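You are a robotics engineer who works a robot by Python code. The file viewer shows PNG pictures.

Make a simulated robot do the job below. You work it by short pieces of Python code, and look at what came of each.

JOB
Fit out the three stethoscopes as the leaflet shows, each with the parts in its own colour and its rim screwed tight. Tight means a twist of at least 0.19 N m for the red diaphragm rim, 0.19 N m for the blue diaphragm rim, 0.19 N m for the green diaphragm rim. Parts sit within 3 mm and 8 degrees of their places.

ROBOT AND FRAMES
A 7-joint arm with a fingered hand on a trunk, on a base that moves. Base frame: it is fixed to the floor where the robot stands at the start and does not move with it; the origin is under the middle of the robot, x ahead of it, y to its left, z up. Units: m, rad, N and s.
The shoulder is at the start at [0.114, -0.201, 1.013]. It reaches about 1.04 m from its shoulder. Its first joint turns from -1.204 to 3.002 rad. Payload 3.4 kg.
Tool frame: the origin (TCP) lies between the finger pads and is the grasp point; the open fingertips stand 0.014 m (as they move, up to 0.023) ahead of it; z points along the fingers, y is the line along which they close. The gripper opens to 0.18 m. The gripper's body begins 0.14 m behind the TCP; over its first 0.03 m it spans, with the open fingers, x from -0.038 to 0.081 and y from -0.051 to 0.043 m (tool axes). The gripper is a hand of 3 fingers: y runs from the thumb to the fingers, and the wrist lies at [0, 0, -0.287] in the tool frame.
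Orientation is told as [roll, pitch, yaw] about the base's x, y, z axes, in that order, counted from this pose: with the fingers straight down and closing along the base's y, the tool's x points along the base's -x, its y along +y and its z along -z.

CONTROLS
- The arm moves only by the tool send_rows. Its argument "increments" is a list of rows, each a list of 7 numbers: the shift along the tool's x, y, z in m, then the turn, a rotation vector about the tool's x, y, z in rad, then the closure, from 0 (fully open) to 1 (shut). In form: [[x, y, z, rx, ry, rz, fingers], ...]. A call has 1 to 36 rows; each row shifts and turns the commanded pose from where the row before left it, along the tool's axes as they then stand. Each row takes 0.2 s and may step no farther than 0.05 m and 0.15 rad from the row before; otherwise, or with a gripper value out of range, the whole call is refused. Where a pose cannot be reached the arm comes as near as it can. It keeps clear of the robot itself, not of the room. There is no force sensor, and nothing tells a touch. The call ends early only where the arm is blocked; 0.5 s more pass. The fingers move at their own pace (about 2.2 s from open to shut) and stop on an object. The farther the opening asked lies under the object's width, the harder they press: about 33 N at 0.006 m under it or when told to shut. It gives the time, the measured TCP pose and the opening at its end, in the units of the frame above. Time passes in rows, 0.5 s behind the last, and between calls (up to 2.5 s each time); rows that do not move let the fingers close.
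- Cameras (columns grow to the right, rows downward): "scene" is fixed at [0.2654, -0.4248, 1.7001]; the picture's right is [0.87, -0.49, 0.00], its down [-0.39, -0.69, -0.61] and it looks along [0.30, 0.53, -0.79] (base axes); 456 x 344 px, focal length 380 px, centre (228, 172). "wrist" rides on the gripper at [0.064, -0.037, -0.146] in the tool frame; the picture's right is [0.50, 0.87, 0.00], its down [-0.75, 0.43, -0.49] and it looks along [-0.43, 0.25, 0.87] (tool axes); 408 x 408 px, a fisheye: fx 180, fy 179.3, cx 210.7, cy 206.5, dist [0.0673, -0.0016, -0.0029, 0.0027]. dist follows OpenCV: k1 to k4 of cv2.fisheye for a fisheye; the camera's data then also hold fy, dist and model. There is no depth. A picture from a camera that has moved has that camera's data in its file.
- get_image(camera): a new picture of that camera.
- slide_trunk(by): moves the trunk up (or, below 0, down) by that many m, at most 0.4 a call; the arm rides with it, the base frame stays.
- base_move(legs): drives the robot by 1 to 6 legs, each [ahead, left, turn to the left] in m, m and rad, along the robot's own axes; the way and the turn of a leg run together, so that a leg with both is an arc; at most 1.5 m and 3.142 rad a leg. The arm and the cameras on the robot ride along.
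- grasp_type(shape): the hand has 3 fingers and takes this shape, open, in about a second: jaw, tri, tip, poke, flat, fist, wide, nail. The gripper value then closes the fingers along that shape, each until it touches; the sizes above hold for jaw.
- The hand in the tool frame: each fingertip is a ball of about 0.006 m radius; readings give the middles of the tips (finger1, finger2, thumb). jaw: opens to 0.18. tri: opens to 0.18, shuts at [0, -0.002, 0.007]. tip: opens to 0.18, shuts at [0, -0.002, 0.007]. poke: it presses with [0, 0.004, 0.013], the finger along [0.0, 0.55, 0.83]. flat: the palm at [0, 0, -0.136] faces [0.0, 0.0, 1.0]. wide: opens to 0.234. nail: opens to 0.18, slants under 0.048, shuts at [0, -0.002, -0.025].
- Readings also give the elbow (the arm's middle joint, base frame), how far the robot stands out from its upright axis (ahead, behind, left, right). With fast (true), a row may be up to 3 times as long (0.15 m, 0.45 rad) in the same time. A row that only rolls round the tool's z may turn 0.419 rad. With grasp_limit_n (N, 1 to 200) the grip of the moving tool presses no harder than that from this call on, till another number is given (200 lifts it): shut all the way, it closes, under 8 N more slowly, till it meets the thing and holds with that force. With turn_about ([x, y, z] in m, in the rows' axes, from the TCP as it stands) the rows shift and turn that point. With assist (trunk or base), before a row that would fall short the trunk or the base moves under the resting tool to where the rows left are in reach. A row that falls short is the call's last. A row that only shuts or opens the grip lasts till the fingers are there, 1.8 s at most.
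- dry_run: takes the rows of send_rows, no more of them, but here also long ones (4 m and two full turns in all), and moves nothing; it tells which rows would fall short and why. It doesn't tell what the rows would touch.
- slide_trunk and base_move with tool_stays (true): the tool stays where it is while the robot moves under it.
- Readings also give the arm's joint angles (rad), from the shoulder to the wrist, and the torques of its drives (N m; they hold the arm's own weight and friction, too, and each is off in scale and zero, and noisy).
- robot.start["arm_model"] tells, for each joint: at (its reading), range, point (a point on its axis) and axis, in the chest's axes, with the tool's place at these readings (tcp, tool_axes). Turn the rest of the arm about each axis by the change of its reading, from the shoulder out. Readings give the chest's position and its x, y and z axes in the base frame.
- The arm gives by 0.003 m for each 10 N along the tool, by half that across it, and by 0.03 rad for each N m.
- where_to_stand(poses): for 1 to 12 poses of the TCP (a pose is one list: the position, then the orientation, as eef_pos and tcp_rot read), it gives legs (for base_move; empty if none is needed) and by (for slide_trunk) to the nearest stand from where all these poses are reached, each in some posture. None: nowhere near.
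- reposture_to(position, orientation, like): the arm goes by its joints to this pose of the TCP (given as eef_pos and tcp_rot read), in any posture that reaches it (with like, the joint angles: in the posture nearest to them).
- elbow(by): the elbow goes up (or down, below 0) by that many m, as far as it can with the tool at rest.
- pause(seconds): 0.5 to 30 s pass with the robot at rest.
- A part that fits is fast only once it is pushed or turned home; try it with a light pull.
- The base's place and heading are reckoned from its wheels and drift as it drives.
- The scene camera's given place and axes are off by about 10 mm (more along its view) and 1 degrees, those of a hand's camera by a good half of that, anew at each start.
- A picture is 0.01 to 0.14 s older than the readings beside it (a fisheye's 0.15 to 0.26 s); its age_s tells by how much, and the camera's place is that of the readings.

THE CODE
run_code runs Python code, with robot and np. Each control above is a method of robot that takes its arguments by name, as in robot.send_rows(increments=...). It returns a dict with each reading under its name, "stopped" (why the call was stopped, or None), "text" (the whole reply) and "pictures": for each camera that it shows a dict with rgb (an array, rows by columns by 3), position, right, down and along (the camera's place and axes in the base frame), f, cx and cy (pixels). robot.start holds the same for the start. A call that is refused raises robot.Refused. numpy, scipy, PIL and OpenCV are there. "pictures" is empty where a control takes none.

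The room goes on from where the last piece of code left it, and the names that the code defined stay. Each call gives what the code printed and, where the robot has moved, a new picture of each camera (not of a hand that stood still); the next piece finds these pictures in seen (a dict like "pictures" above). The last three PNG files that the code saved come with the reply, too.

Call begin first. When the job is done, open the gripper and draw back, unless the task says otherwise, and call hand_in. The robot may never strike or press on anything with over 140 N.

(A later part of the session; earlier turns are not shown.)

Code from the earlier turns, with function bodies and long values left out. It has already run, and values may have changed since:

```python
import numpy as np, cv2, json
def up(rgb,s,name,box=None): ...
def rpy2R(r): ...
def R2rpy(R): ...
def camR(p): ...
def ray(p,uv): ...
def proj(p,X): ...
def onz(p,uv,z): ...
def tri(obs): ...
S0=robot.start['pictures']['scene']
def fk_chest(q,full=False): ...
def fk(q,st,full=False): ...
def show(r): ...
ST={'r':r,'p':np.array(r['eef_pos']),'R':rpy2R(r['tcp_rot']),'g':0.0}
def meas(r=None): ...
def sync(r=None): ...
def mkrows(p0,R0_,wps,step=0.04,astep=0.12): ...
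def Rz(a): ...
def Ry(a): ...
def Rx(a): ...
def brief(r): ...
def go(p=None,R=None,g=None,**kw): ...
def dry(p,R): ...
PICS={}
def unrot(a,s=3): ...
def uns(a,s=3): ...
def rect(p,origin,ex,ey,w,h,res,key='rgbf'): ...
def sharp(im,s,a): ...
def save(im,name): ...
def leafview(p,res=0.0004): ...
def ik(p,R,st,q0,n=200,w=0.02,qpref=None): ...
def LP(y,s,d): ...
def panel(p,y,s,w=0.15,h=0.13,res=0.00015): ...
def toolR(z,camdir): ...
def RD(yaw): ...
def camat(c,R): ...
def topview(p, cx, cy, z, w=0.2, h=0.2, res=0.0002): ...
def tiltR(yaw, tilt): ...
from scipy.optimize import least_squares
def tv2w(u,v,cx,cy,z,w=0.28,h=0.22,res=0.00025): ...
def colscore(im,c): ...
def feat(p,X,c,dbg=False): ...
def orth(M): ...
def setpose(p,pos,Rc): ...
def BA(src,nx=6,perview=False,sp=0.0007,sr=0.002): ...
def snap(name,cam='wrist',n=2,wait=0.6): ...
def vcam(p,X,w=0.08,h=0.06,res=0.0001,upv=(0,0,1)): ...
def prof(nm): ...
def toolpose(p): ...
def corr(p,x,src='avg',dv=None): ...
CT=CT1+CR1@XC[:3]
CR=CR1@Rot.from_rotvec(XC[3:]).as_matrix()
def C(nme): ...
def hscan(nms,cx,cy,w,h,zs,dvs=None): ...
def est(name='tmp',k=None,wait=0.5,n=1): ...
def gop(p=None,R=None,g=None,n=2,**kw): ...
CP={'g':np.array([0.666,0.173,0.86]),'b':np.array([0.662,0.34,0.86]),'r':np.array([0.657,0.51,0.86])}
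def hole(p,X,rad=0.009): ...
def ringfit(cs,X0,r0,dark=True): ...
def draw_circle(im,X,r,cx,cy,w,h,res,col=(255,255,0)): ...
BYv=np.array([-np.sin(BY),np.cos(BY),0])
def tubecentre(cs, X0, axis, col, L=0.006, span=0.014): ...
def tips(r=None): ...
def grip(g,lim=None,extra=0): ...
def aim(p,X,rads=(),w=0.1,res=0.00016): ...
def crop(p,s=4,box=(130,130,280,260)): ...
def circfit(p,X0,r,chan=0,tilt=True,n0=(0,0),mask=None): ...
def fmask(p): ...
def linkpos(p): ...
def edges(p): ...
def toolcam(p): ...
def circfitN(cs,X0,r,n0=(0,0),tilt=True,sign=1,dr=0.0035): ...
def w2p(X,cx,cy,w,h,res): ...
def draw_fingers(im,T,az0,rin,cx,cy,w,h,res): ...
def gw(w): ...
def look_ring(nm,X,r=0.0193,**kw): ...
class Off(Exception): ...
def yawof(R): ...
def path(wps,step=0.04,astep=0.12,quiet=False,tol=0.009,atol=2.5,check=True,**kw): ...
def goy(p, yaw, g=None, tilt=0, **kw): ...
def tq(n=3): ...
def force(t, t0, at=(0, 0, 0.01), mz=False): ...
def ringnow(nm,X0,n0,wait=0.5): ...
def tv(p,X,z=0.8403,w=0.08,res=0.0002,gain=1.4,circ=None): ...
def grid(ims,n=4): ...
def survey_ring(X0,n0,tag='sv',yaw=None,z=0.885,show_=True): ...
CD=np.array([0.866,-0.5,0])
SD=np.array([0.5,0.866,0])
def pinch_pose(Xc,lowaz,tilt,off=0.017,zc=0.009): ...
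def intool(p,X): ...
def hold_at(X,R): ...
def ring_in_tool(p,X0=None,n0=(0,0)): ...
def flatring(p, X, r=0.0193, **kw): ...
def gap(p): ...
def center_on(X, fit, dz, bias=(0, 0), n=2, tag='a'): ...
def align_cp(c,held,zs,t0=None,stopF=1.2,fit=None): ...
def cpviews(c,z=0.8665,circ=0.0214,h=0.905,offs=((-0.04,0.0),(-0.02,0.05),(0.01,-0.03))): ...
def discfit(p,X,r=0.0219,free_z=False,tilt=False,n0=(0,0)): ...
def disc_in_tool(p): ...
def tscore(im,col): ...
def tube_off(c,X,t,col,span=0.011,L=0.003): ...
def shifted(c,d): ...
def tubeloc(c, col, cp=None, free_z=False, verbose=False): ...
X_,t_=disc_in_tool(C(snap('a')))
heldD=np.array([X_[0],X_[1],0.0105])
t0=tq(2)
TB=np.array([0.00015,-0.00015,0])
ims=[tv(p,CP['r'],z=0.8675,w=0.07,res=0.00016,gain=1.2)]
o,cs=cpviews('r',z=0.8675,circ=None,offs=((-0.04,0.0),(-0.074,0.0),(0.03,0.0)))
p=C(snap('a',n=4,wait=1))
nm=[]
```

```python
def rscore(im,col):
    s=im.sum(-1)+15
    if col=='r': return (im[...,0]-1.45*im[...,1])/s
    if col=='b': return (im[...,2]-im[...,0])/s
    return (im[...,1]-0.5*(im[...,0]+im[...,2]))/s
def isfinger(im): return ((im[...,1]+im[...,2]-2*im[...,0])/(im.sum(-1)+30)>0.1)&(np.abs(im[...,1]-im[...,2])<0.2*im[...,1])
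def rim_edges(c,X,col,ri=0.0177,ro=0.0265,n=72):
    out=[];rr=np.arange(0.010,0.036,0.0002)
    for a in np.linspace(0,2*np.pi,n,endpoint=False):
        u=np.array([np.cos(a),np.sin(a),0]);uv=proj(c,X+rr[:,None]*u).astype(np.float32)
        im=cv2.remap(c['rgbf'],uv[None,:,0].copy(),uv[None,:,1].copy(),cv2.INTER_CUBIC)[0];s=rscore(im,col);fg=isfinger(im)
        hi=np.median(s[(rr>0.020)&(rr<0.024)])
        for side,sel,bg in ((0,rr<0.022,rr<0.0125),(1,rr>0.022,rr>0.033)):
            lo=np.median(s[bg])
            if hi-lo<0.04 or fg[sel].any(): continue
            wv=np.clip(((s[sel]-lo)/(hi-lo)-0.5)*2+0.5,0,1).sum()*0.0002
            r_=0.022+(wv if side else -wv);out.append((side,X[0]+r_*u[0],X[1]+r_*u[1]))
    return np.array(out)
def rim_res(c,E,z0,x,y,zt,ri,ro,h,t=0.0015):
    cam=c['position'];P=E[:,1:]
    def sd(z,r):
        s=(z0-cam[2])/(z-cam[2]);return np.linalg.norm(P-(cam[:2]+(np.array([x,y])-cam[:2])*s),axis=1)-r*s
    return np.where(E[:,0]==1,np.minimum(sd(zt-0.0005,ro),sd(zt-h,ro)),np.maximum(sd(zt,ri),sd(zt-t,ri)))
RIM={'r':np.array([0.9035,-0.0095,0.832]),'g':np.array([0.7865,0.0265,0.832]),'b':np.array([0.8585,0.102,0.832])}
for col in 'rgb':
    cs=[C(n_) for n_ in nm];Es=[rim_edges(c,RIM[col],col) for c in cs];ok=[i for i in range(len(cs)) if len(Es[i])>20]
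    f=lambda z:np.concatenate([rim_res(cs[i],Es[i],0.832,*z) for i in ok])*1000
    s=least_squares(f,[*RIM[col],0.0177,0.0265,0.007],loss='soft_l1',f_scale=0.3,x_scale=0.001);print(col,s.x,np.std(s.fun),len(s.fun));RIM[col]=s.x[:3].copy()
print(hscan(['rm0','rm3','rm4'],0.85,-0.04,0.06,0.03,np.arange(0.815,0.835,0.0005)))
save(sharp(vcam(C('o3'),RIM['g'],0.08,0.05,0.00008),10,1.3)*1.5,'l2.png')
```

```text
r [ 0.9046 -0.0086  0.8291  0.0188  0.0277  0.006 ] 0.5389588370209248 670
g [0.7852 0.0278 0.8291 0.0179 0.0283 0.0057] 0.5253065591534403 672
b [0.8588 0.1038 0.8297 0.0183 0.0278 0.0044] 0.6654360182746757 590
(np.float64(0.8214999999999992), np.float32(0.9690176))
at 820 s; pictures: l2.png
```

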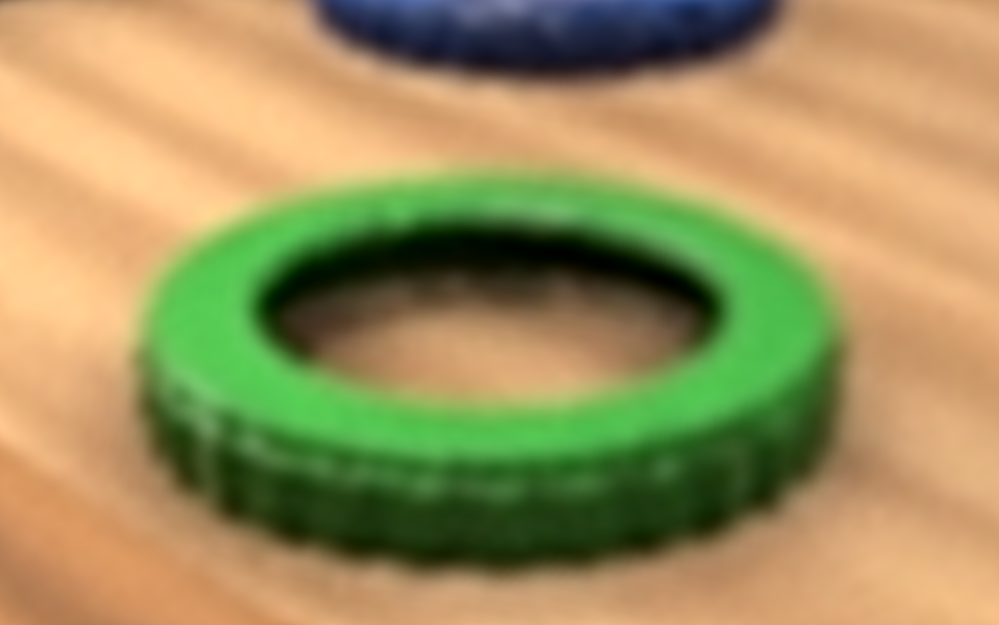

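```python
def lineY(obs):
    # line along the table's y direction seen at pixel uv in each view -> (x at y=0, z)
    A=[];b=[]
    for c,uv in obs:
        n=np.cross(BYv,ray(c,uv));n/=np.linalg.norm(n);A.append([n[0],n[2]]);b.append(n@c['position'])
    return np.linalg.lstsq(np.array(A),np.array(b),rcond=None)[0]
ims=[]
for k in ('rm4','rm1','o3','p1'):
    c=C(k);im=cv2.resize(c['rgb'],None,fx=2,fy=2,interpolation=cv2.INTER_CUBIC)
    for (x,z),col in (((0.96,0.822),(255,0,0)),((1.0,0.93),(0,255,0)),((1.0,1.0),(0,0,255))):
        for y in np.arange(-0.3,0.15,0.02):
            u,v=proj(c,np.array([x,0,z])+BYv*y)*2;cv2.circle(im,(int(u),int(v)),2,col,-1)
    ims.append(im)
save(grid(ims,2),'l1.png')
```

```text
at 820 s; pictures: l1.png
```

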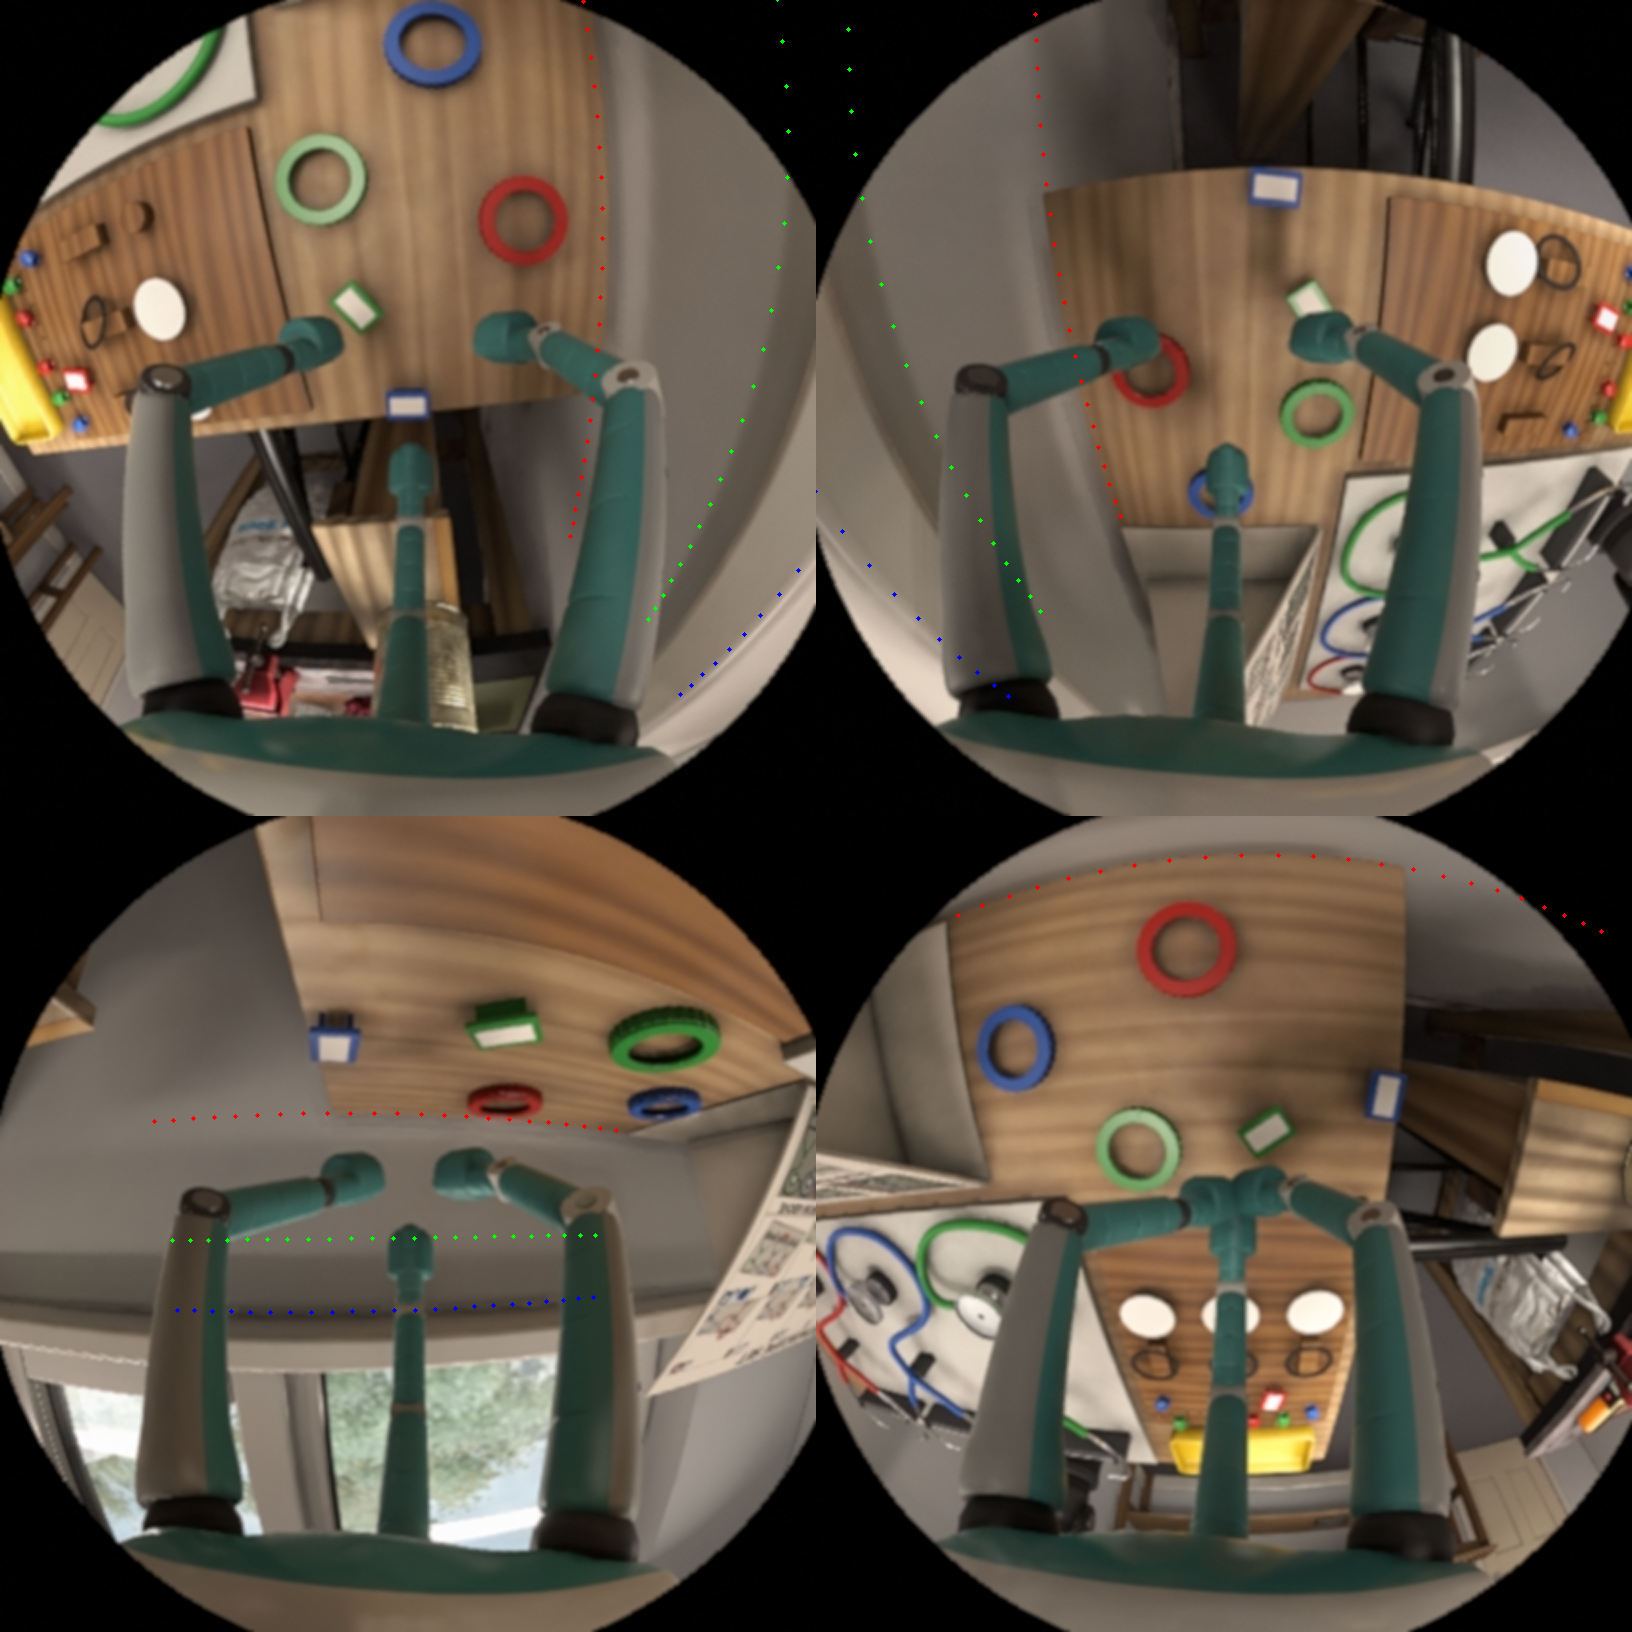

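```python
SC=PICS['pj72']
for c,uvs_ in ((C('o3'),[(150,263),(150,273),(255,261),(255,270)]),(C('rm4'),[(385,296),(392,303),(375,286)]),(C('rm1'),[(25,305),(18,313),(35,296)]),(S0,[(400,118),(400,128),(440,147),(440,158)])):
    for uv in uvs_:
        d=ray(c,uv);n=np.cross(BYv,d);o=c['position']
        print(uv,[ (x,round(float((n@o-n[0]*x)/n[2]),3)) for x in (0.94,0.96,0.98,1.0)])
save(np.hstack([cv2.resize(C('rm4')['rgb'][230:380,280:408],None,fx=4,fy=4),cv2.resize(C('rm1')['rgb'][230:380,0:128],None,fx=4,fy=4),cv2.resize(S0['rgb'][50:200,328:456],None,fx=4,fy=4)]),'l1.png')
```

```text
(150, 263) [(0.94, 1.009), (0.96, 1.016), (0.98, 1.023), (1.0, 1.03)]
(150, 273) [(0.94, 1.026), (0.96, 1.034), (0.98, 1.043), (1.0, 1.051)]
(255, 261) [(0.94, 1.014), (0.96, 1.022), (0.98, 1.029), (1.0, 1.036)]
(255, 270) [(0.94, 1.031), (0.96, 1.039), (0.98, 1.048), (1.0, 1.056)]
(385, 296) [(0.94, 1.018), (0.96, 1.01), (0.98, 1.003), (1.0, 0.995)]
(392, 303) [(0.94, 1.025), (0.96, 1.019), (0.98, 1.012), (1.0, 1.006)]
(375, 286) [(0.94, 1.007), (0.96, 0.998), (0.98, 0.988), (1.0, 0.978)]
(25, 305) [(0.94, 1.031), (0.96, 1.026), (0.98, 1.02), (1.0, 1.015)]
(18, 313) [(0.94, 1.037), (0.96, 1.033), (0.98, 1.029), (1.0, 1.024)]
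(35, 296) [(0.94, 1.023), (0.96, 1.016), (0.98, 1.009), (1.0, 1.002)]
(400, 118) [(0.94, 1.067), (0.96, 1.048), (0.98, 1.03), (1.0, 1.012)]
(400, 128) [(0.94, 1.043), (0.96, 1.024), (0.98, 1.005), (1.0, 0.986)]
(440, 147) [(0.94, 1.073), (0.96, 1.055), (0.98, 1.036), (1.0, 1.018)]
(440, 158) [(0.94, 1.049), (0.96, 1.03), (0.98, 1.011), (1.0, 0.992)]
at 820 s; pictures: l1.png
```

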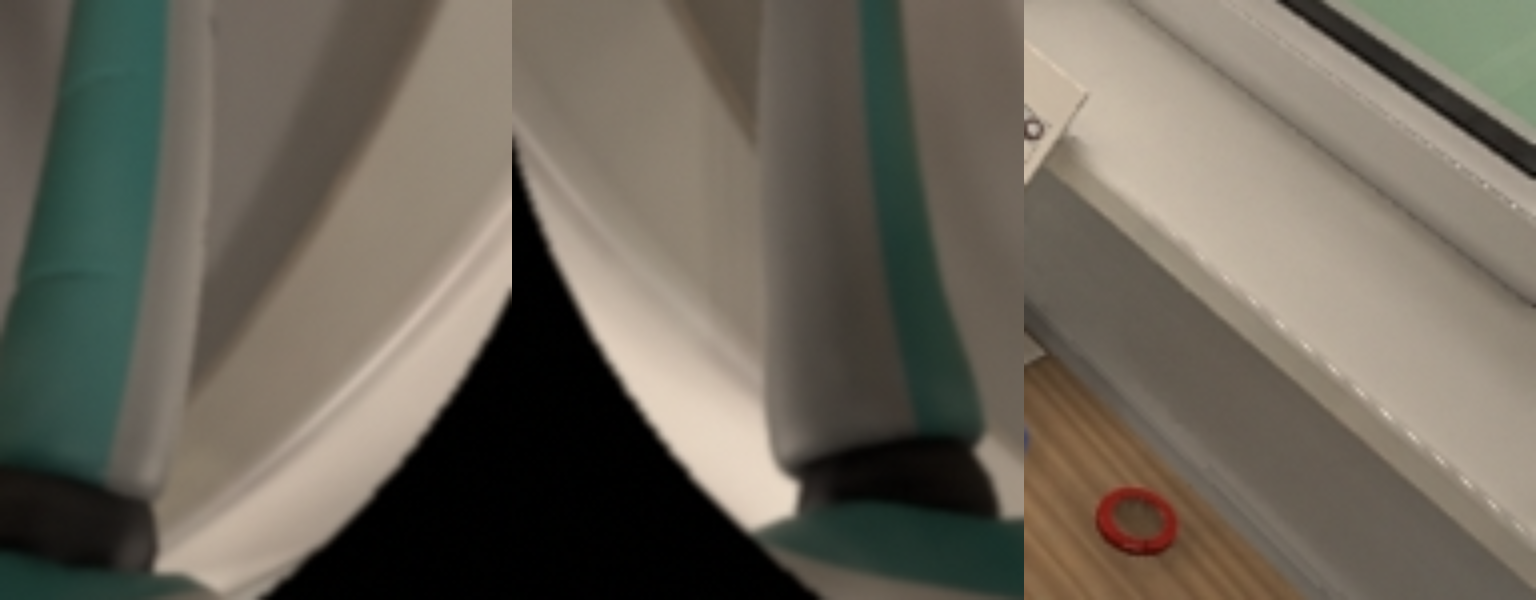

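```python
lo=[(C('rm4'),(362.5,277.5)),(C('rm1'),(52,247.5)),(C('o3'),(150,263)),(C('o3'),(255,261))]
hi=[(C('rm4'),(385,305)),(C('rm1'),(34.5,302.5)),(C('o3'),(150,273)),(C('o3'),(255,270))]
print(lineY(lo),lineY(hi))
for c,uv in lo[:2]+hi[:2]+[(S0,(328+(1300-1024)/4,50+385/4)),(S0,(328+(1300-1024)/4,50+340/4))]:
    d=ray(c,uv);n=np.cross(BYv,d);o=c['position'];print(uv,[ (x,round(float((n@o-n[0]*x)/n[2]),3)) for x in (0.92,0.94,0.96,0.98,1.0)])
ps=PICS['pj72'];tp,tR=ps['tp'],ps['tR']
im=np.clip(rect(ps,tp+tR@np.array([0,-0.13,-0.36]),tR[:,1],tR[:,2],0.26,0.40,0.0005)*1.3,0,255).astype(np.uint8).copy()
for z in np.arange(-0.35,0.03,0.05):
    cv2.line(im,(0,int((z+0.36)/0.0005)),(20,int((z+0.36)/0.0005)),(255,255,0));cv2.putText(im,'%.2f'%z,(22,int((z+0.36)/0.0005)),0,0.4,(255,255,0))
for y in (-0.1,-0.05,0,0.05,0.1): cv2.line(im,(int((y+0.13)/0.0005),0),(int((y+0.13)/0.0005),800),(0,255,255))
save(np.hstack([im,cv2.resize(C('o3')['rgb'][200:300,100:300],None,fx=4,fy=8)]),'l1.png')
```

```text
[0.9226 1.0055] [0.9337 1.026 ]
(362.5, 277.5) [(0.92, 1.007), (0.94, 0.995), (0.96, 0.982), (0.98, 0.97), (1.0, 0.958)]
(52, 247.5) [(0.92, 1.007), (0.94, 0.995), (0.96, 0.982), (0.98, 0.969), (1.0, 0.957)]
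(385, 305) [(0.92, 1.029), (0.94, 1.022), (0.96, 1.015), (0.98, 1.008), (1.0, 1.002)]
(34.5, 302.5) [(0.92, 1.032), (0.94, 1.026), (0.96, 1.02), (0.98, 1.013), (1.0, 1.007)]
(397.0, 146.25) [(0.92, 1.012), (0.94, 0.991), (0.96, 0.971), (0.98, 0.95), (1.0, 0.929)]
(397.0, 135.0) [(0.92, 1.04), (0.94, 1.02), (0.96, 1.0), (0.98, 0.98), (1.0, 0.96)]
at 820 s; pictures: l1.png
```

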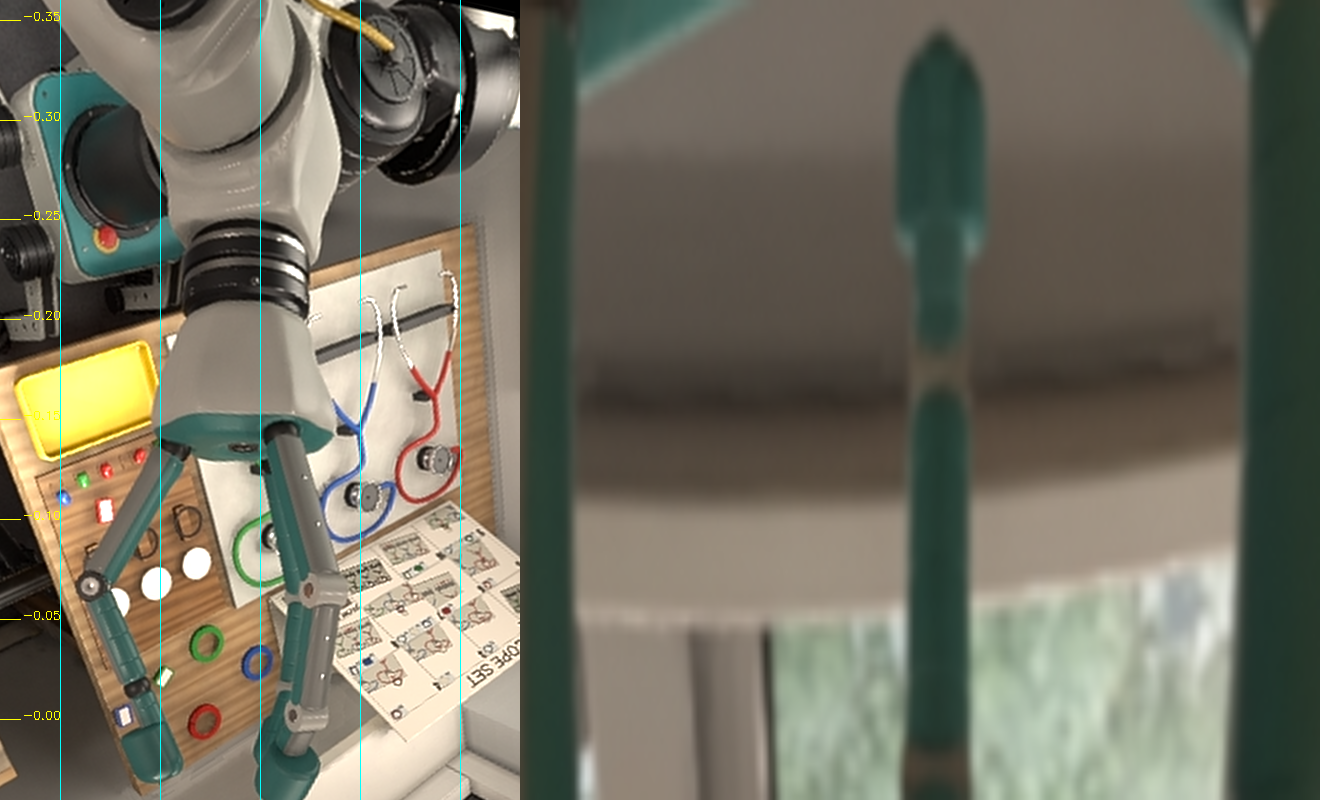

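```python
goy([0.78,-0.03,0.92],90,quiet=True)
r=robot.grasp_type(shape='poke');ST['r']=r;ST['g']=0;est(k=1)
Rp=Ry(-25)@RD(90);print(Rp[:,2],Rp[:,1])
def ballat(B,R): return np.array(B)-R[:,2]*0.007
B=np.r_[RIM['r'][:2]+[-0.007,0],0.832]
go(ballat(B+[-0.06,0,0.05],Rp),Rp,quiet=True)
gop(ballat(B+[0,0,0.018],Rp),Rp,n=2,step=0.02);t0=tq(2)
ims=[crop(C(snap('a',wait=0)))*1.4]
for dz in (0.008,0.004,0.002,0.001,0,-0.001,-0.002):
    go(ballat(B+[0,0,dz],Rp),quiet=True,step=0.004);F=force(tq(1),t0);print(dz,np.round(F,1))
    if np.linalg.norm(F)>1.2: go(ST['p']+[0,0,0.0015],quiet=True);break
ims.append(crop(C(snap('a',wait=0.5)))*1.4);save(grid(ims,2),'l1.png')
```

```text
[ 0.4226  0.     -0.9063] [-0.9063  0.     -0.4226]
gop [ 0.8947 -0.0086  0.8563] [array([-1.3, -1.2, -1.6]), array([-0.1,  0.2,  1.1])] [-0.12  0.06 -0.11] q [ 1.55  0.88 -1.46  1.31 -1.84  1.17  0.46]
0.008 [ 0.2  0.1 -0.4]
0.004 [-0.1 -0.1  0.2]
0.002 [-0.  -0.  -0.1]
0.001 [-0.3 -0.2  0.4]
0 [-0.  -0.   0.2]
-0.001 [-0.1  0.  -0. ]
-0.002 [ 0.2  0.1 -0.2]
at 841 s; pictures: scene, wrist, l1.png
```

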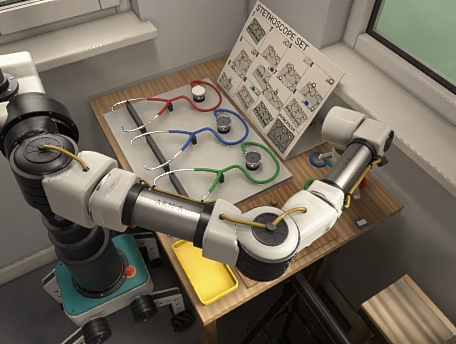

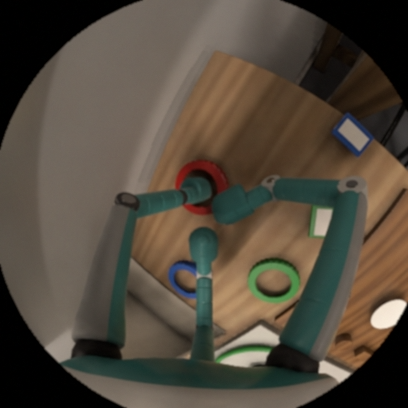

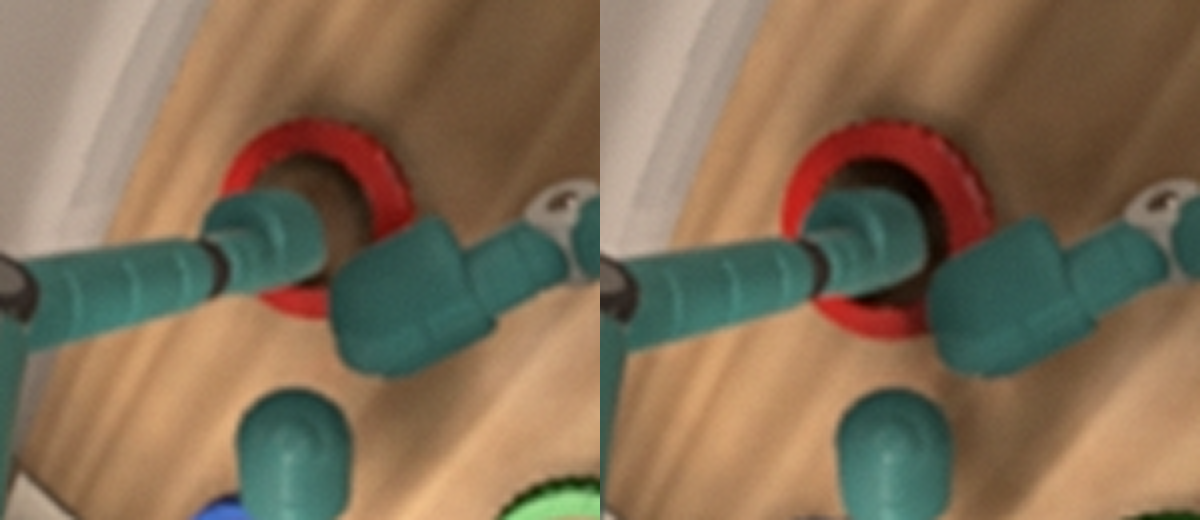

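```python
go(ballat([0.8385,-0.0075,0.830],Rp),step=0.004);print(force(tq(1),t0))
ims=[crop(C(snap('a',wait=0)))*1.4]
go(ST['p']+[0.004,0,0],quiet=True,step=0.004);go(ST['p']+[0,0,0.03],quiet=True,step=0.01)
go([0.79,-0.01,0.89],RD(60),quiet=True)
r=robot.grasp_type(shape='jaw');ST['r']=r;ST['g']=0;est(k=1)
grip(gw(66))
def rimfit(p,X,col,ret=False):
    X=np.array(X,float)
    for it in range(2):
        E=rim_edges(p,X,col);s=least_squares(lambda z:rim_res(p,E,X[2],z[0],z[1],X[2],0.0183,0.0279,0.006)*1000,X[:2],loss='soft_l1',f_scale=0.3,x_scale=0.001);X[:2]=s.x
    return (X,len(E),np.std(s.fun)) if ret else X
p=C(snap('a'));RIM['r']=np.array([0.851,-0.0075,0.8295]);print(rimfit(p,RIM['r'],'r',True));RIM['r']=rimfit(p,RIM['r'],'r')
im=np.clip(sharp(topview(p,0.83,-0.01,0.8295,0.16,0.16,0.0003),3,0.8)*1.3,0,255).astype(np.uint8).copy();draw_fingers(im,RIM['r'],70,0.033,0.83,-0.01,0.16,0.16,0.0003)
save(np.hstack([ims[0],im[:520]]),'l1.png')
```

```text
t 844.4 stop None p [ 0.8354 -0.006   0.8354] err mm [-0.1  1.5 -0.9] rot err deg [ 0.    0.02 -0.1 ] w 0.0 q [1.522, 1.009, -1.494, 1.543, -1.892, 1.152, 0.586]
[-0.6459 -0.2083  1.7822]
(array([ 0.8513, -0.0082,  0.8295]), 43, np.float64(0.7308045111945313))
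at 852 s; pictures: scene, wrist, l1.png
```

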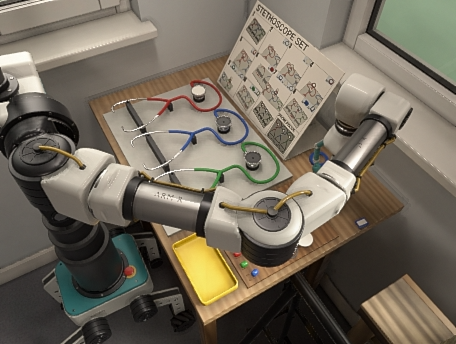

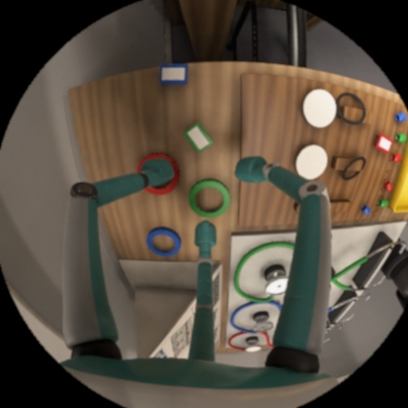

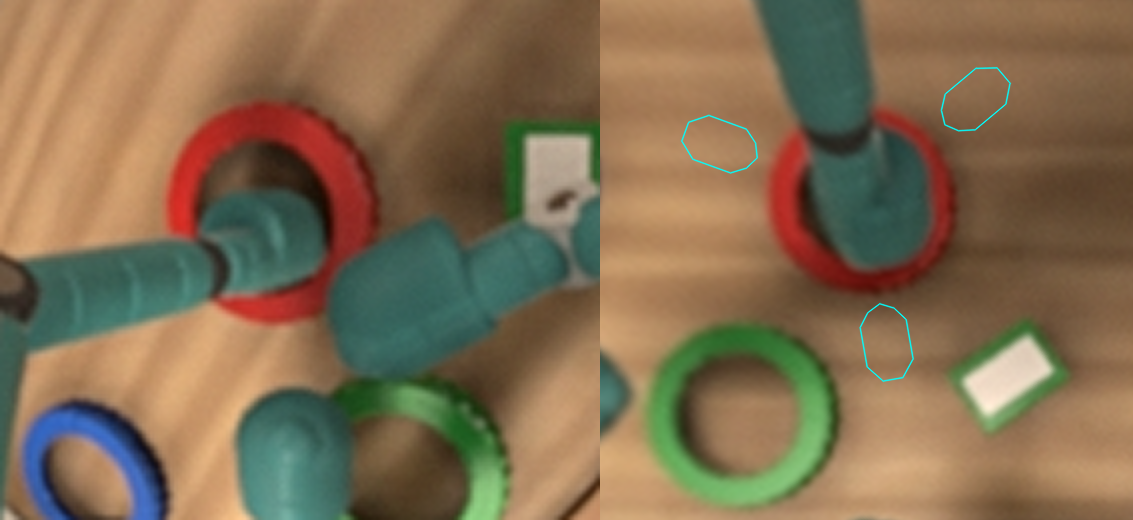

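```python
X=RIM['r'].copy();R=RD(40)
go(X+[-0.03,0,0.05],R,gw(66),quiet=True);go(X+[0,0,0.025],quiet=True,step=0.02)
p=center_on(X,lambda p:rimfit(p,X,'r'),0.0080,n=3)
t0=tq(2);go(ST['p']+[0,0,-0.0005],quiet=True);print(force(tq(1),t0))
p=C(snap('a'));print(rimfit(p,X,'r',True),p['P']);ims=[crop(p)*1.4]
grip(gw(48),8);p=C(snap('a',wait=1));print(tips(),rimfit(p,X,'r')-p['P']);ims.append(crop(p)*1.4)
go(ST['p']+[0,0,0.012],quiet=True,step=0.004);p=C(snap('a',wait=1));print(tips(),rimfit(p,np.r_[X[:2],p['P'][2]-0.0075],'r',True),p['P']);ims.append(crop(p)*1.4)
save(grid(ims,3),'l1.png')
```

```text
gop [ 0.8513 -0.0082  0.8495] [array([-1.1, -2.5, -0.8]), array([ 0.4, -0.3,  0.2]), array([ 0.8,  1.1, -0.4])] [ 0.43 -0.1   0.26] q [ 1.6   0.68 -1.49  0.92 -1.64  1.56  1.1 ]
  rel TCP mm [ -0.9  -0.6 -20.6] z err 0.6
  rel TCP mm [ -0.7   0.4 -13.1] z err 1.1
  rel TCP mm [-0.  -1.  -7.1] z err -0.9
[-0.0324 -0.1323  0.2334]
(array([ 0.8505, -0.0088,  0.8295]), 138, np.float64(0.42158339578008763)) [ 0.8511 -0.0094  0.8364]
w 0.0515 r [30.2 30.9 30.6] z [6.6 6.1 5.5] [ 0.0002 -0.0003 -0.0097]
w 0.0480 r [30.2 29.8 30.3] z [6.6 6.9 6.7] (array([ 0.8519, -0.0165,  0.8412]), 117, np.float64(0.9365521213144907)) [ 0.8504 -0.0094  0.8487]
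at 870 s; pictures: scene, wrist, l1.png
```

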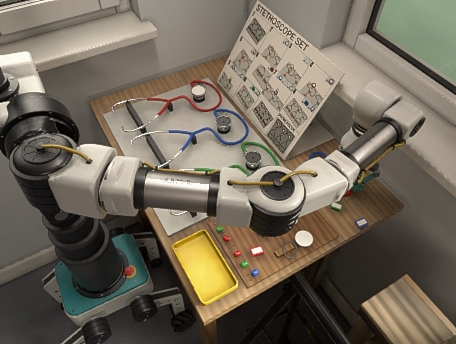

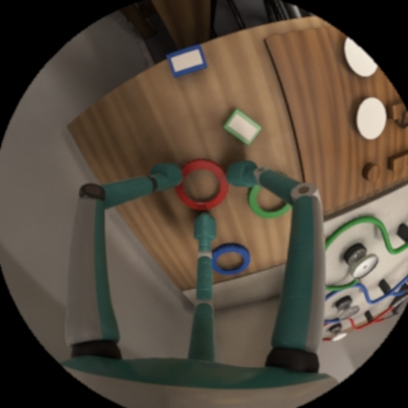

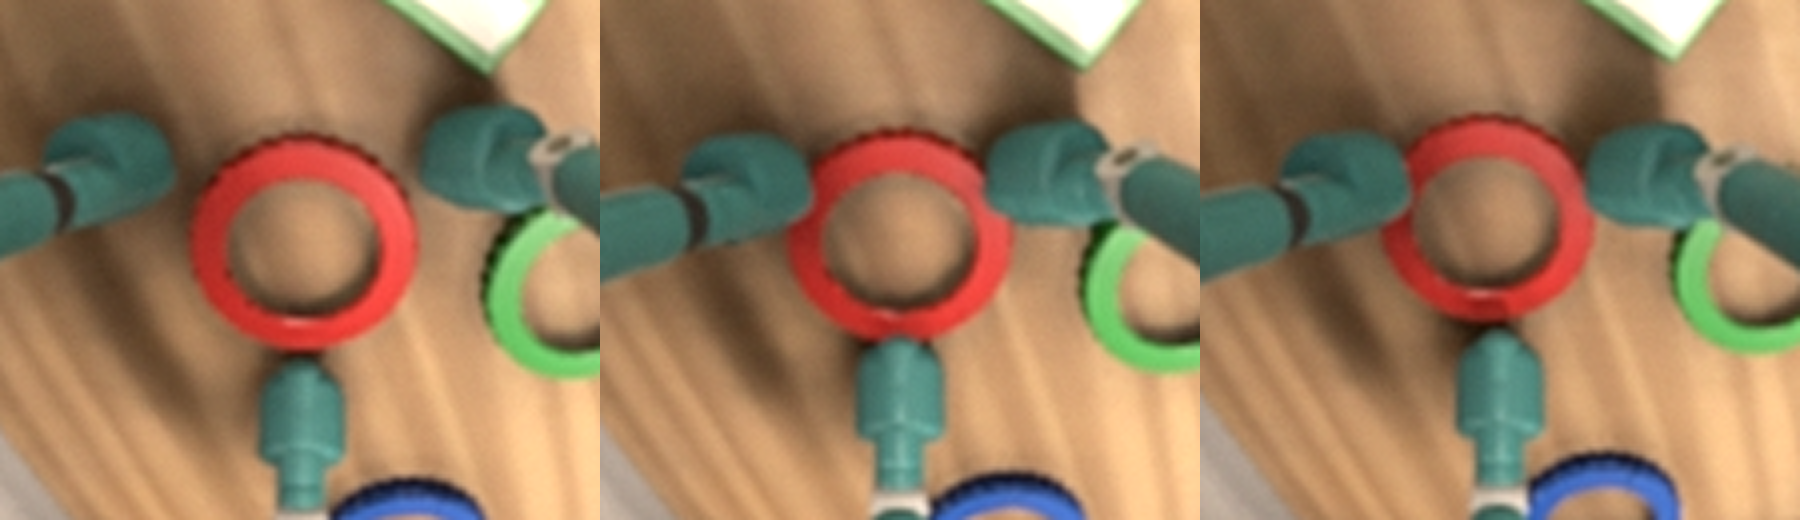

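```python
def touchdown(t0,zstart,zmin,dz=0.0005,thr=0.9,back=0.0003):
    z=zstart
    while z>=zmin:
        go([*ST['p'][:2],z],quiet=True,step=0.003);F=force(tq(1),t0)
        if F[2]>thr:
            F=0.5*(F+force(tq(1),t0))
            if F[2]>thr:
                zc=z+F[2]*0.00035;print('  touch at cmd z %.4f F'%zc,np.round(F,1));go([*ST['p'][:2],zc+back],quiet=True);return zc
        z-=dz
    print('  no touch down to',z+dz);return None
grip(gw(63));p=C(snap('a'));X=rimfit(p,RIM['r'],'r');print(X);RIM['r']=X
p=center_on(X,lambda p:rimfit(p,X,'r'),0.0085,n=2);t0=tq(3)
zc=touchdown(t0,0.837,0.832,back=0.0002)
p=C(snap('a'));print(rimfit(p,X,'r')-p['P'],force(tq(1),t0));ims=[crop(p)*1.4]
grip(gw(51),3);p=C(snap('a',wait=1));print(tips(),rimfit(p,X,'r')-p['P'],force(tq(1),t0));ims.append(crop(p)*1.4)
save(grid(ims,2),'l1.png')
```

```text
[ 0.8535 -0.0119  0.8295]
gop [ 0.8535 -0.0119  0.85  ] [array([-0.3,  0.3,  0.2]), array([ 0.8, -0.9,  0.7])] [-0.23 -0.19  0.18] q [ 1.6   0.68 -1.49  0.91 -1.65  1.56  1.09]
  rel TCP mm [ -0.5   0.6 -20.6] z err 0.1
  rel TCP mm [  0.9  -0.2 -12.6] z err 0.1
  rel TCP mm [-1.  -0.8 -7.6] z err -0.9
  touch at cmd z 0.8345 F [-0.3  0.2  1.3]
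[ 0.      0.001  -0.0053] [0.0076 0.5672 0.4734]
w 0.0536 r [33.7 33.4 31.6] z [7.4 7.3 7.3] [-0.0003  0.0001 -0.0051] [-0.1987  0.0741  0.6447]
at 892 s; pictures: scene, wrist, l1.png
```

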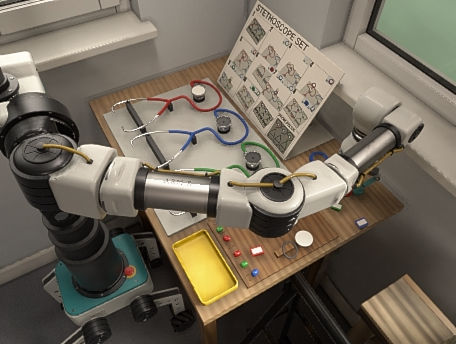

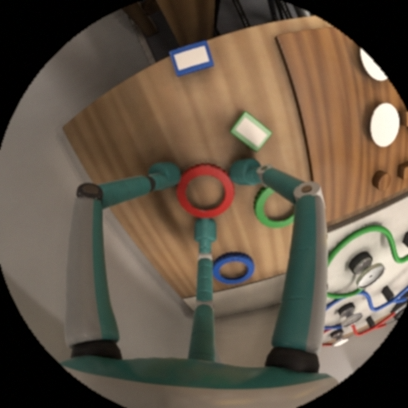

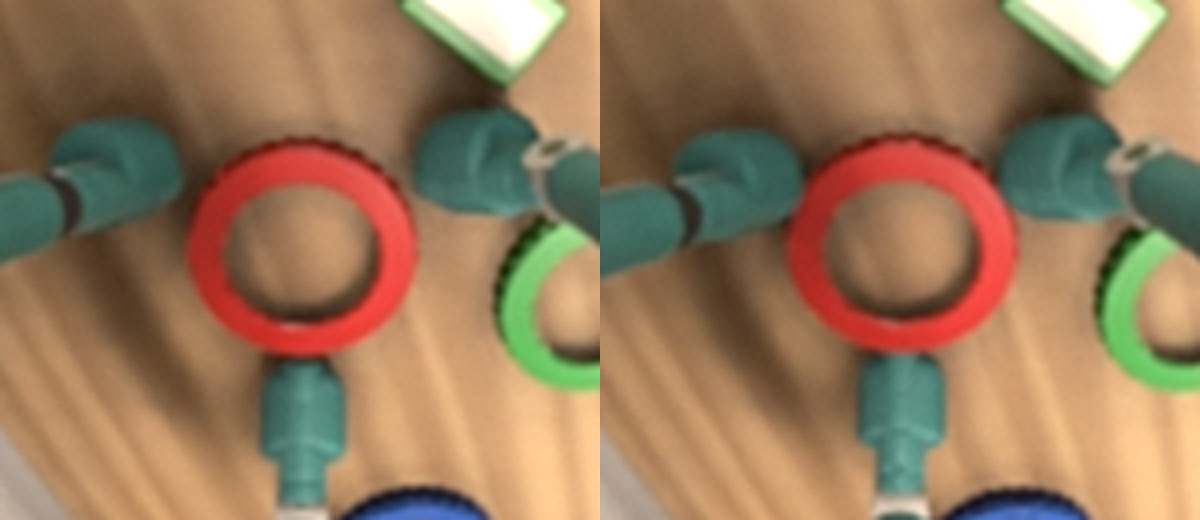

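```python
def rim_in_tool(p,col,z0=0.0052,free=False):
    # flip the tool frame so that z is up, fit the rim there
    F_=np.diag([1,-1,-1.]);q=setpose(p,F_@CT,F_@CR);X=np.array([0,0,-z0])
    for it in range(2):
        E=rim_edges(q,X,col);s=least_squares(lambda z:rim_res(q,E,X[2],z[0],z[1],z[2] if free else X[2],0.0183,0.0279,0.006)*1000,X,loss='soft_l1',f_scale=0.3,x_scale=0.001);X[:2]=s.x[:2]
    Xt=F_@s.x;print('  rim in tool: cam-dir %.1f side %.1f z %.1f n %d rms %.2f'%(1000*Xt@CD,1000*Xt@SD,1000*Xt[2],len(E),np.std(s.fun)));return Xt
rim_in_tool(p,'r');rim_in_tool(p,'r',free=True)
go(ST['p']+[0,0,0.008],quiet=True,step=0.003);p=C(snap('a',wait=3));print(tips());rim_in_tool(p,'r');rim_in_tool(p,'r',free=True);ims.append(crop(p)*1.4)
save(grid(ims,3),'l1.png')
```

```text
rim in tool: cam-dir -0.0 side 0.4 z 5.2 n 125 rms 0.41
  rim in tool: cam-dir 0.7 side 0.3 z 3.7 n 124 rms 0.40
w 0.0527 r [33.7 33.  31.6] z [7.4 7.  7.3]
  rim in tool: cam-dir 0.6 side 0.3 z 5.2 n 124 rms 0.54
  rim in tool: cam-dir 1.1 side 0.3 z 4.1 n 124 rms 0.50
at 896 s; pictures: scene, wrist, l1.png
```

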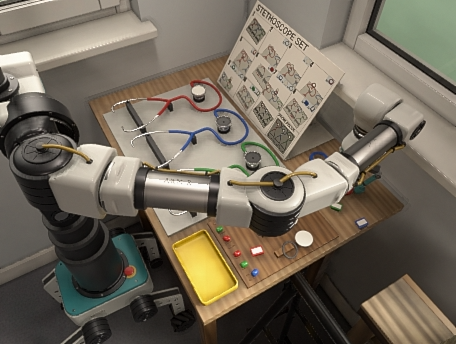

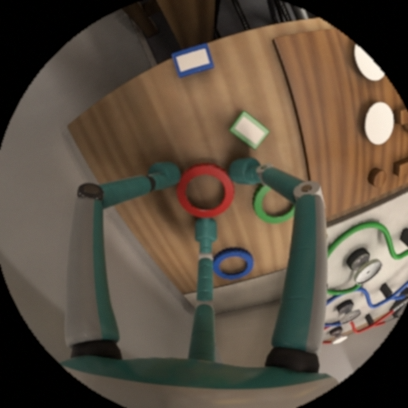

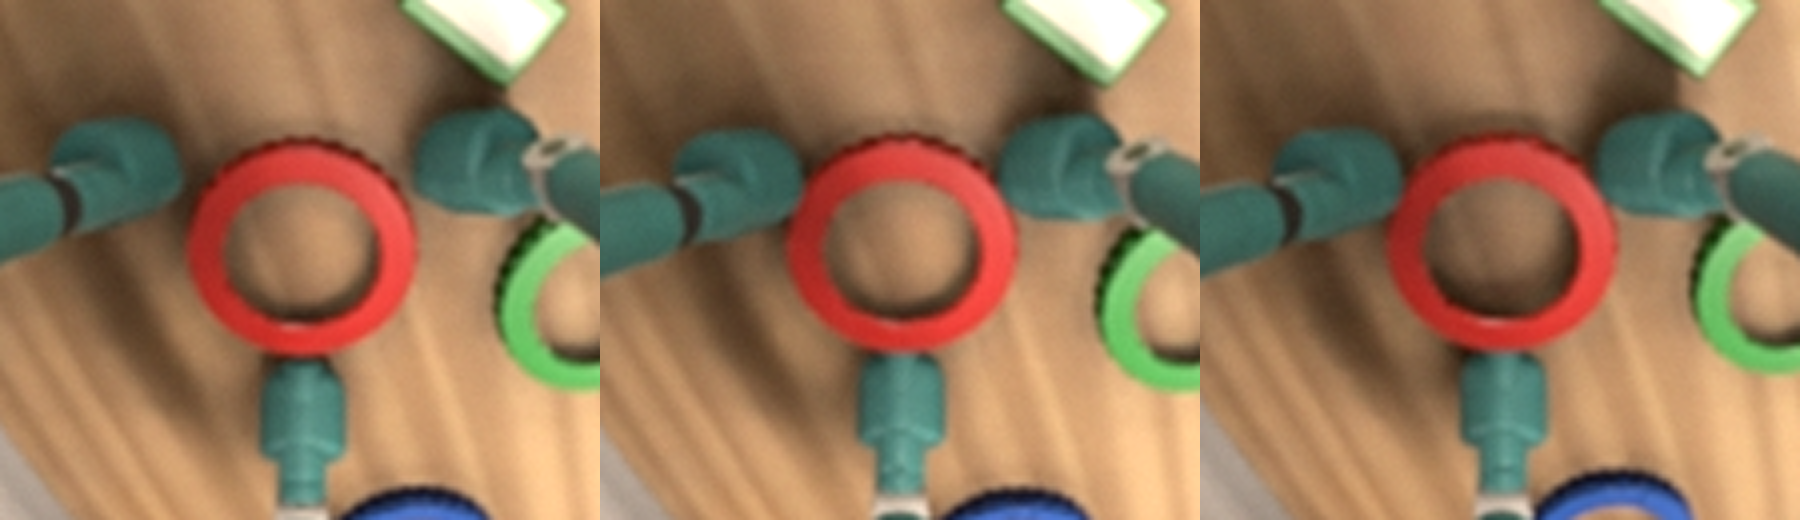

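```python
g=ST['g']
path([([0.853,-0.012,0.865],RD(40),g),([0.76,-0.01,0.885],RD(40),g),([0.68,0.05,0.92],RD(70),g)],step=0.012,astep=0.06,quiet=True)
path([([0.655,0.34,0.92],RD(110),g),(CP['r']+[0,0,0.05],RD(136),g)],step=0.015,astep=0.06,quiet=True)
gop(CP['r']+[0,0,0.034],n=3,step=0.005);t0=tq(3)
p=C(snap('a'));Xt=rim_in_tool(p,'r');rim_in_tool(p,'r',free=True);print(tips(),tubeloc(p,'r',verbose=True)-CP['r'])
save(crop(p,6)*1.3,'l1.png')
```

```text
gop [0.6582 0.5081 0.8988] [array([-0.1,  1.3,  1.4]), array([ 0.3,  0.2, -1.8]), array([-1. , -0.5,  0. ])] [-0.06  0.14 -0.02] q [ 1.66 -0.08 -1.5   1.17 -1.6   1.64  0.44]
  rim in tool: cam-dir -0.7 side 0.9 z 5.2 n 123 rms 1.63
  rim in tool: cam-dir 0.5 side 0.6 z 1.8 n 121 rms 1.63
   tubeloc n 39 rms 0.19
w 0.0525 r [33.1 33.6 31.6] z [7.7 6.  7.3] [-0.0008  0.0003  0.    ]
at 914 s; pictures: scene, wrist, l1.png
```

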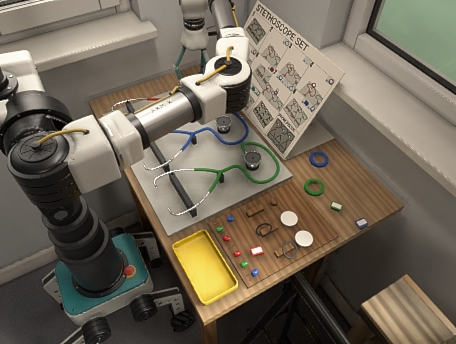

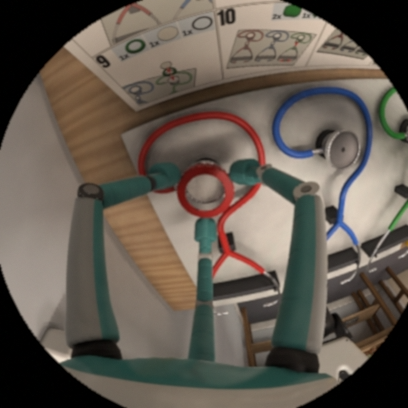

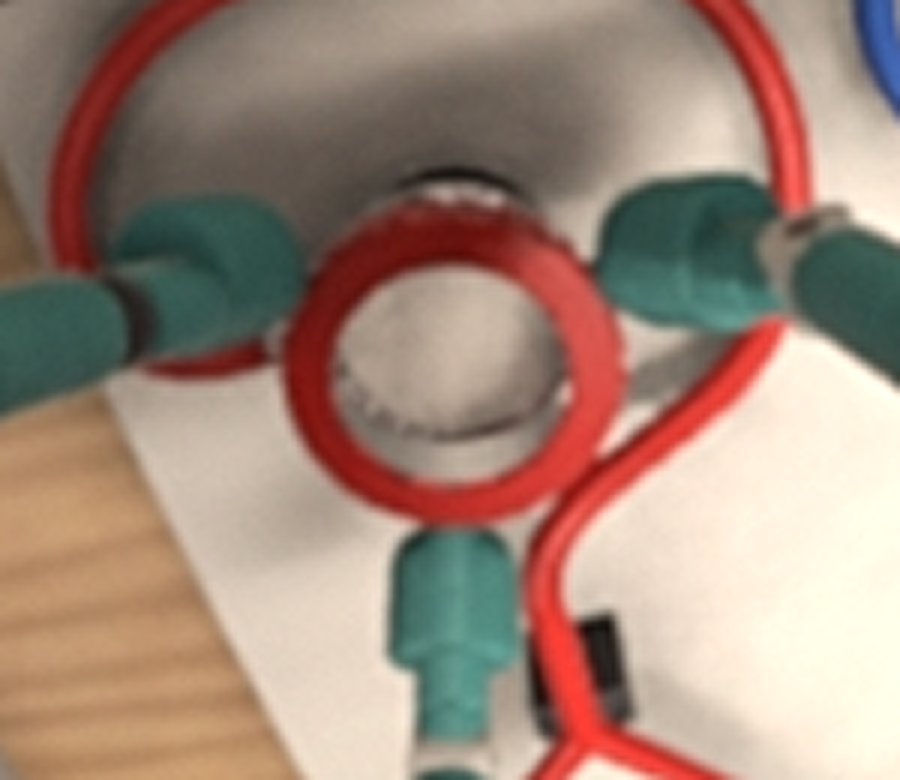

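```python
heldR=CD*0.0004+SD*0.0004+np.array([0,0,0.012])
p,hit=align_cp('r',heldR,(0.890,0.886,0.885,0.884,0.884),t0,fit=lambda p:tubeloc(p,'r')-TB,stopF=1.0)
def stepdown(zs,t0,stop=2.0,nq=1):
    for z in zs:
        go([*ST['p'][:2],z],quiet=True,step=0.002);t=tq(nq);F=force(t,t0);print('  z %.4f meas %.4f'%(z,ST['r']['eef_pos'][2]),'F',np.round(F,1),'t7 %.2f'%(t[6]-t0[6]))
        if F[2]>stop: return True
    return False
stepdown(np.arange(0.883,0.8745,-0.0007),t0,1.5)
p=C(snap('a',wait=0));print(tips());rim_in_tool(p,'r');save(crop(p,6)*1.3,'l1.png')
```

```text
z 0.8900 meas 0.8920 off mm [-1.3  1.4] F [ 0.   0.1 -0.1]
  z 0.8860 meas 0.8877 off mm [-0.5  0.4] F [ 0.1 -0.2  0.5]
  z 0.8850 meas 0.8864 off mm [-0.2 -0.5] F [0.1 0.1 0.1]
  z 0.8840 meas 0.8853 off mm [0.4 0.9] F [ 0.1 -0.   0.3]
  z 0.8840 meas 0.8853 off mm [-0.3  0.3] F [0.1 0.  0.4]
  z 0.8830 meas 0.8850 F [0.1 0.1 0.2] t7 0.04
  z 0.8823 meas 0.8850 F [ 0.  -0.1 -0.2] t7 -0.01
  z 0.8816 meas 0.8831 F [0.3 0.  0.2] t7 0.03
  z 0.8809 meas 0.8825 F [1.3 0.  1.2] t7 0.01
  z 0.8802 meas 0.8813 F [ 1.  -0.1  0.6] t7 0.02
  z 0.8795 meas 0.8811 F [ 1.5 -0.3  0.6] t7 0.01
  z 0.8788 meas 0.8808 F [ 2.8 -0.5  1. ] t7 -0.02
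  z 0.8781 meas 0.8778 F [1.5 0.3 0.8] t7 -0.03
  z 0.8774 meas 0.8777 F [ 1.4  0.7 -0. ] t7 0.01
  z 0.8767 meas 0.8773 F [ 2.1 -0.1  1.9] t7 0.01
w 0.0538 r [33.1 32.7 31.6] z [7.4 7.4 7.3]
  rim in tool: cam-dir 0.7 side 0.8 z 5.2 n 125 rms 1.30
at 931 s; pictures: scene, wrist, l1.png
```

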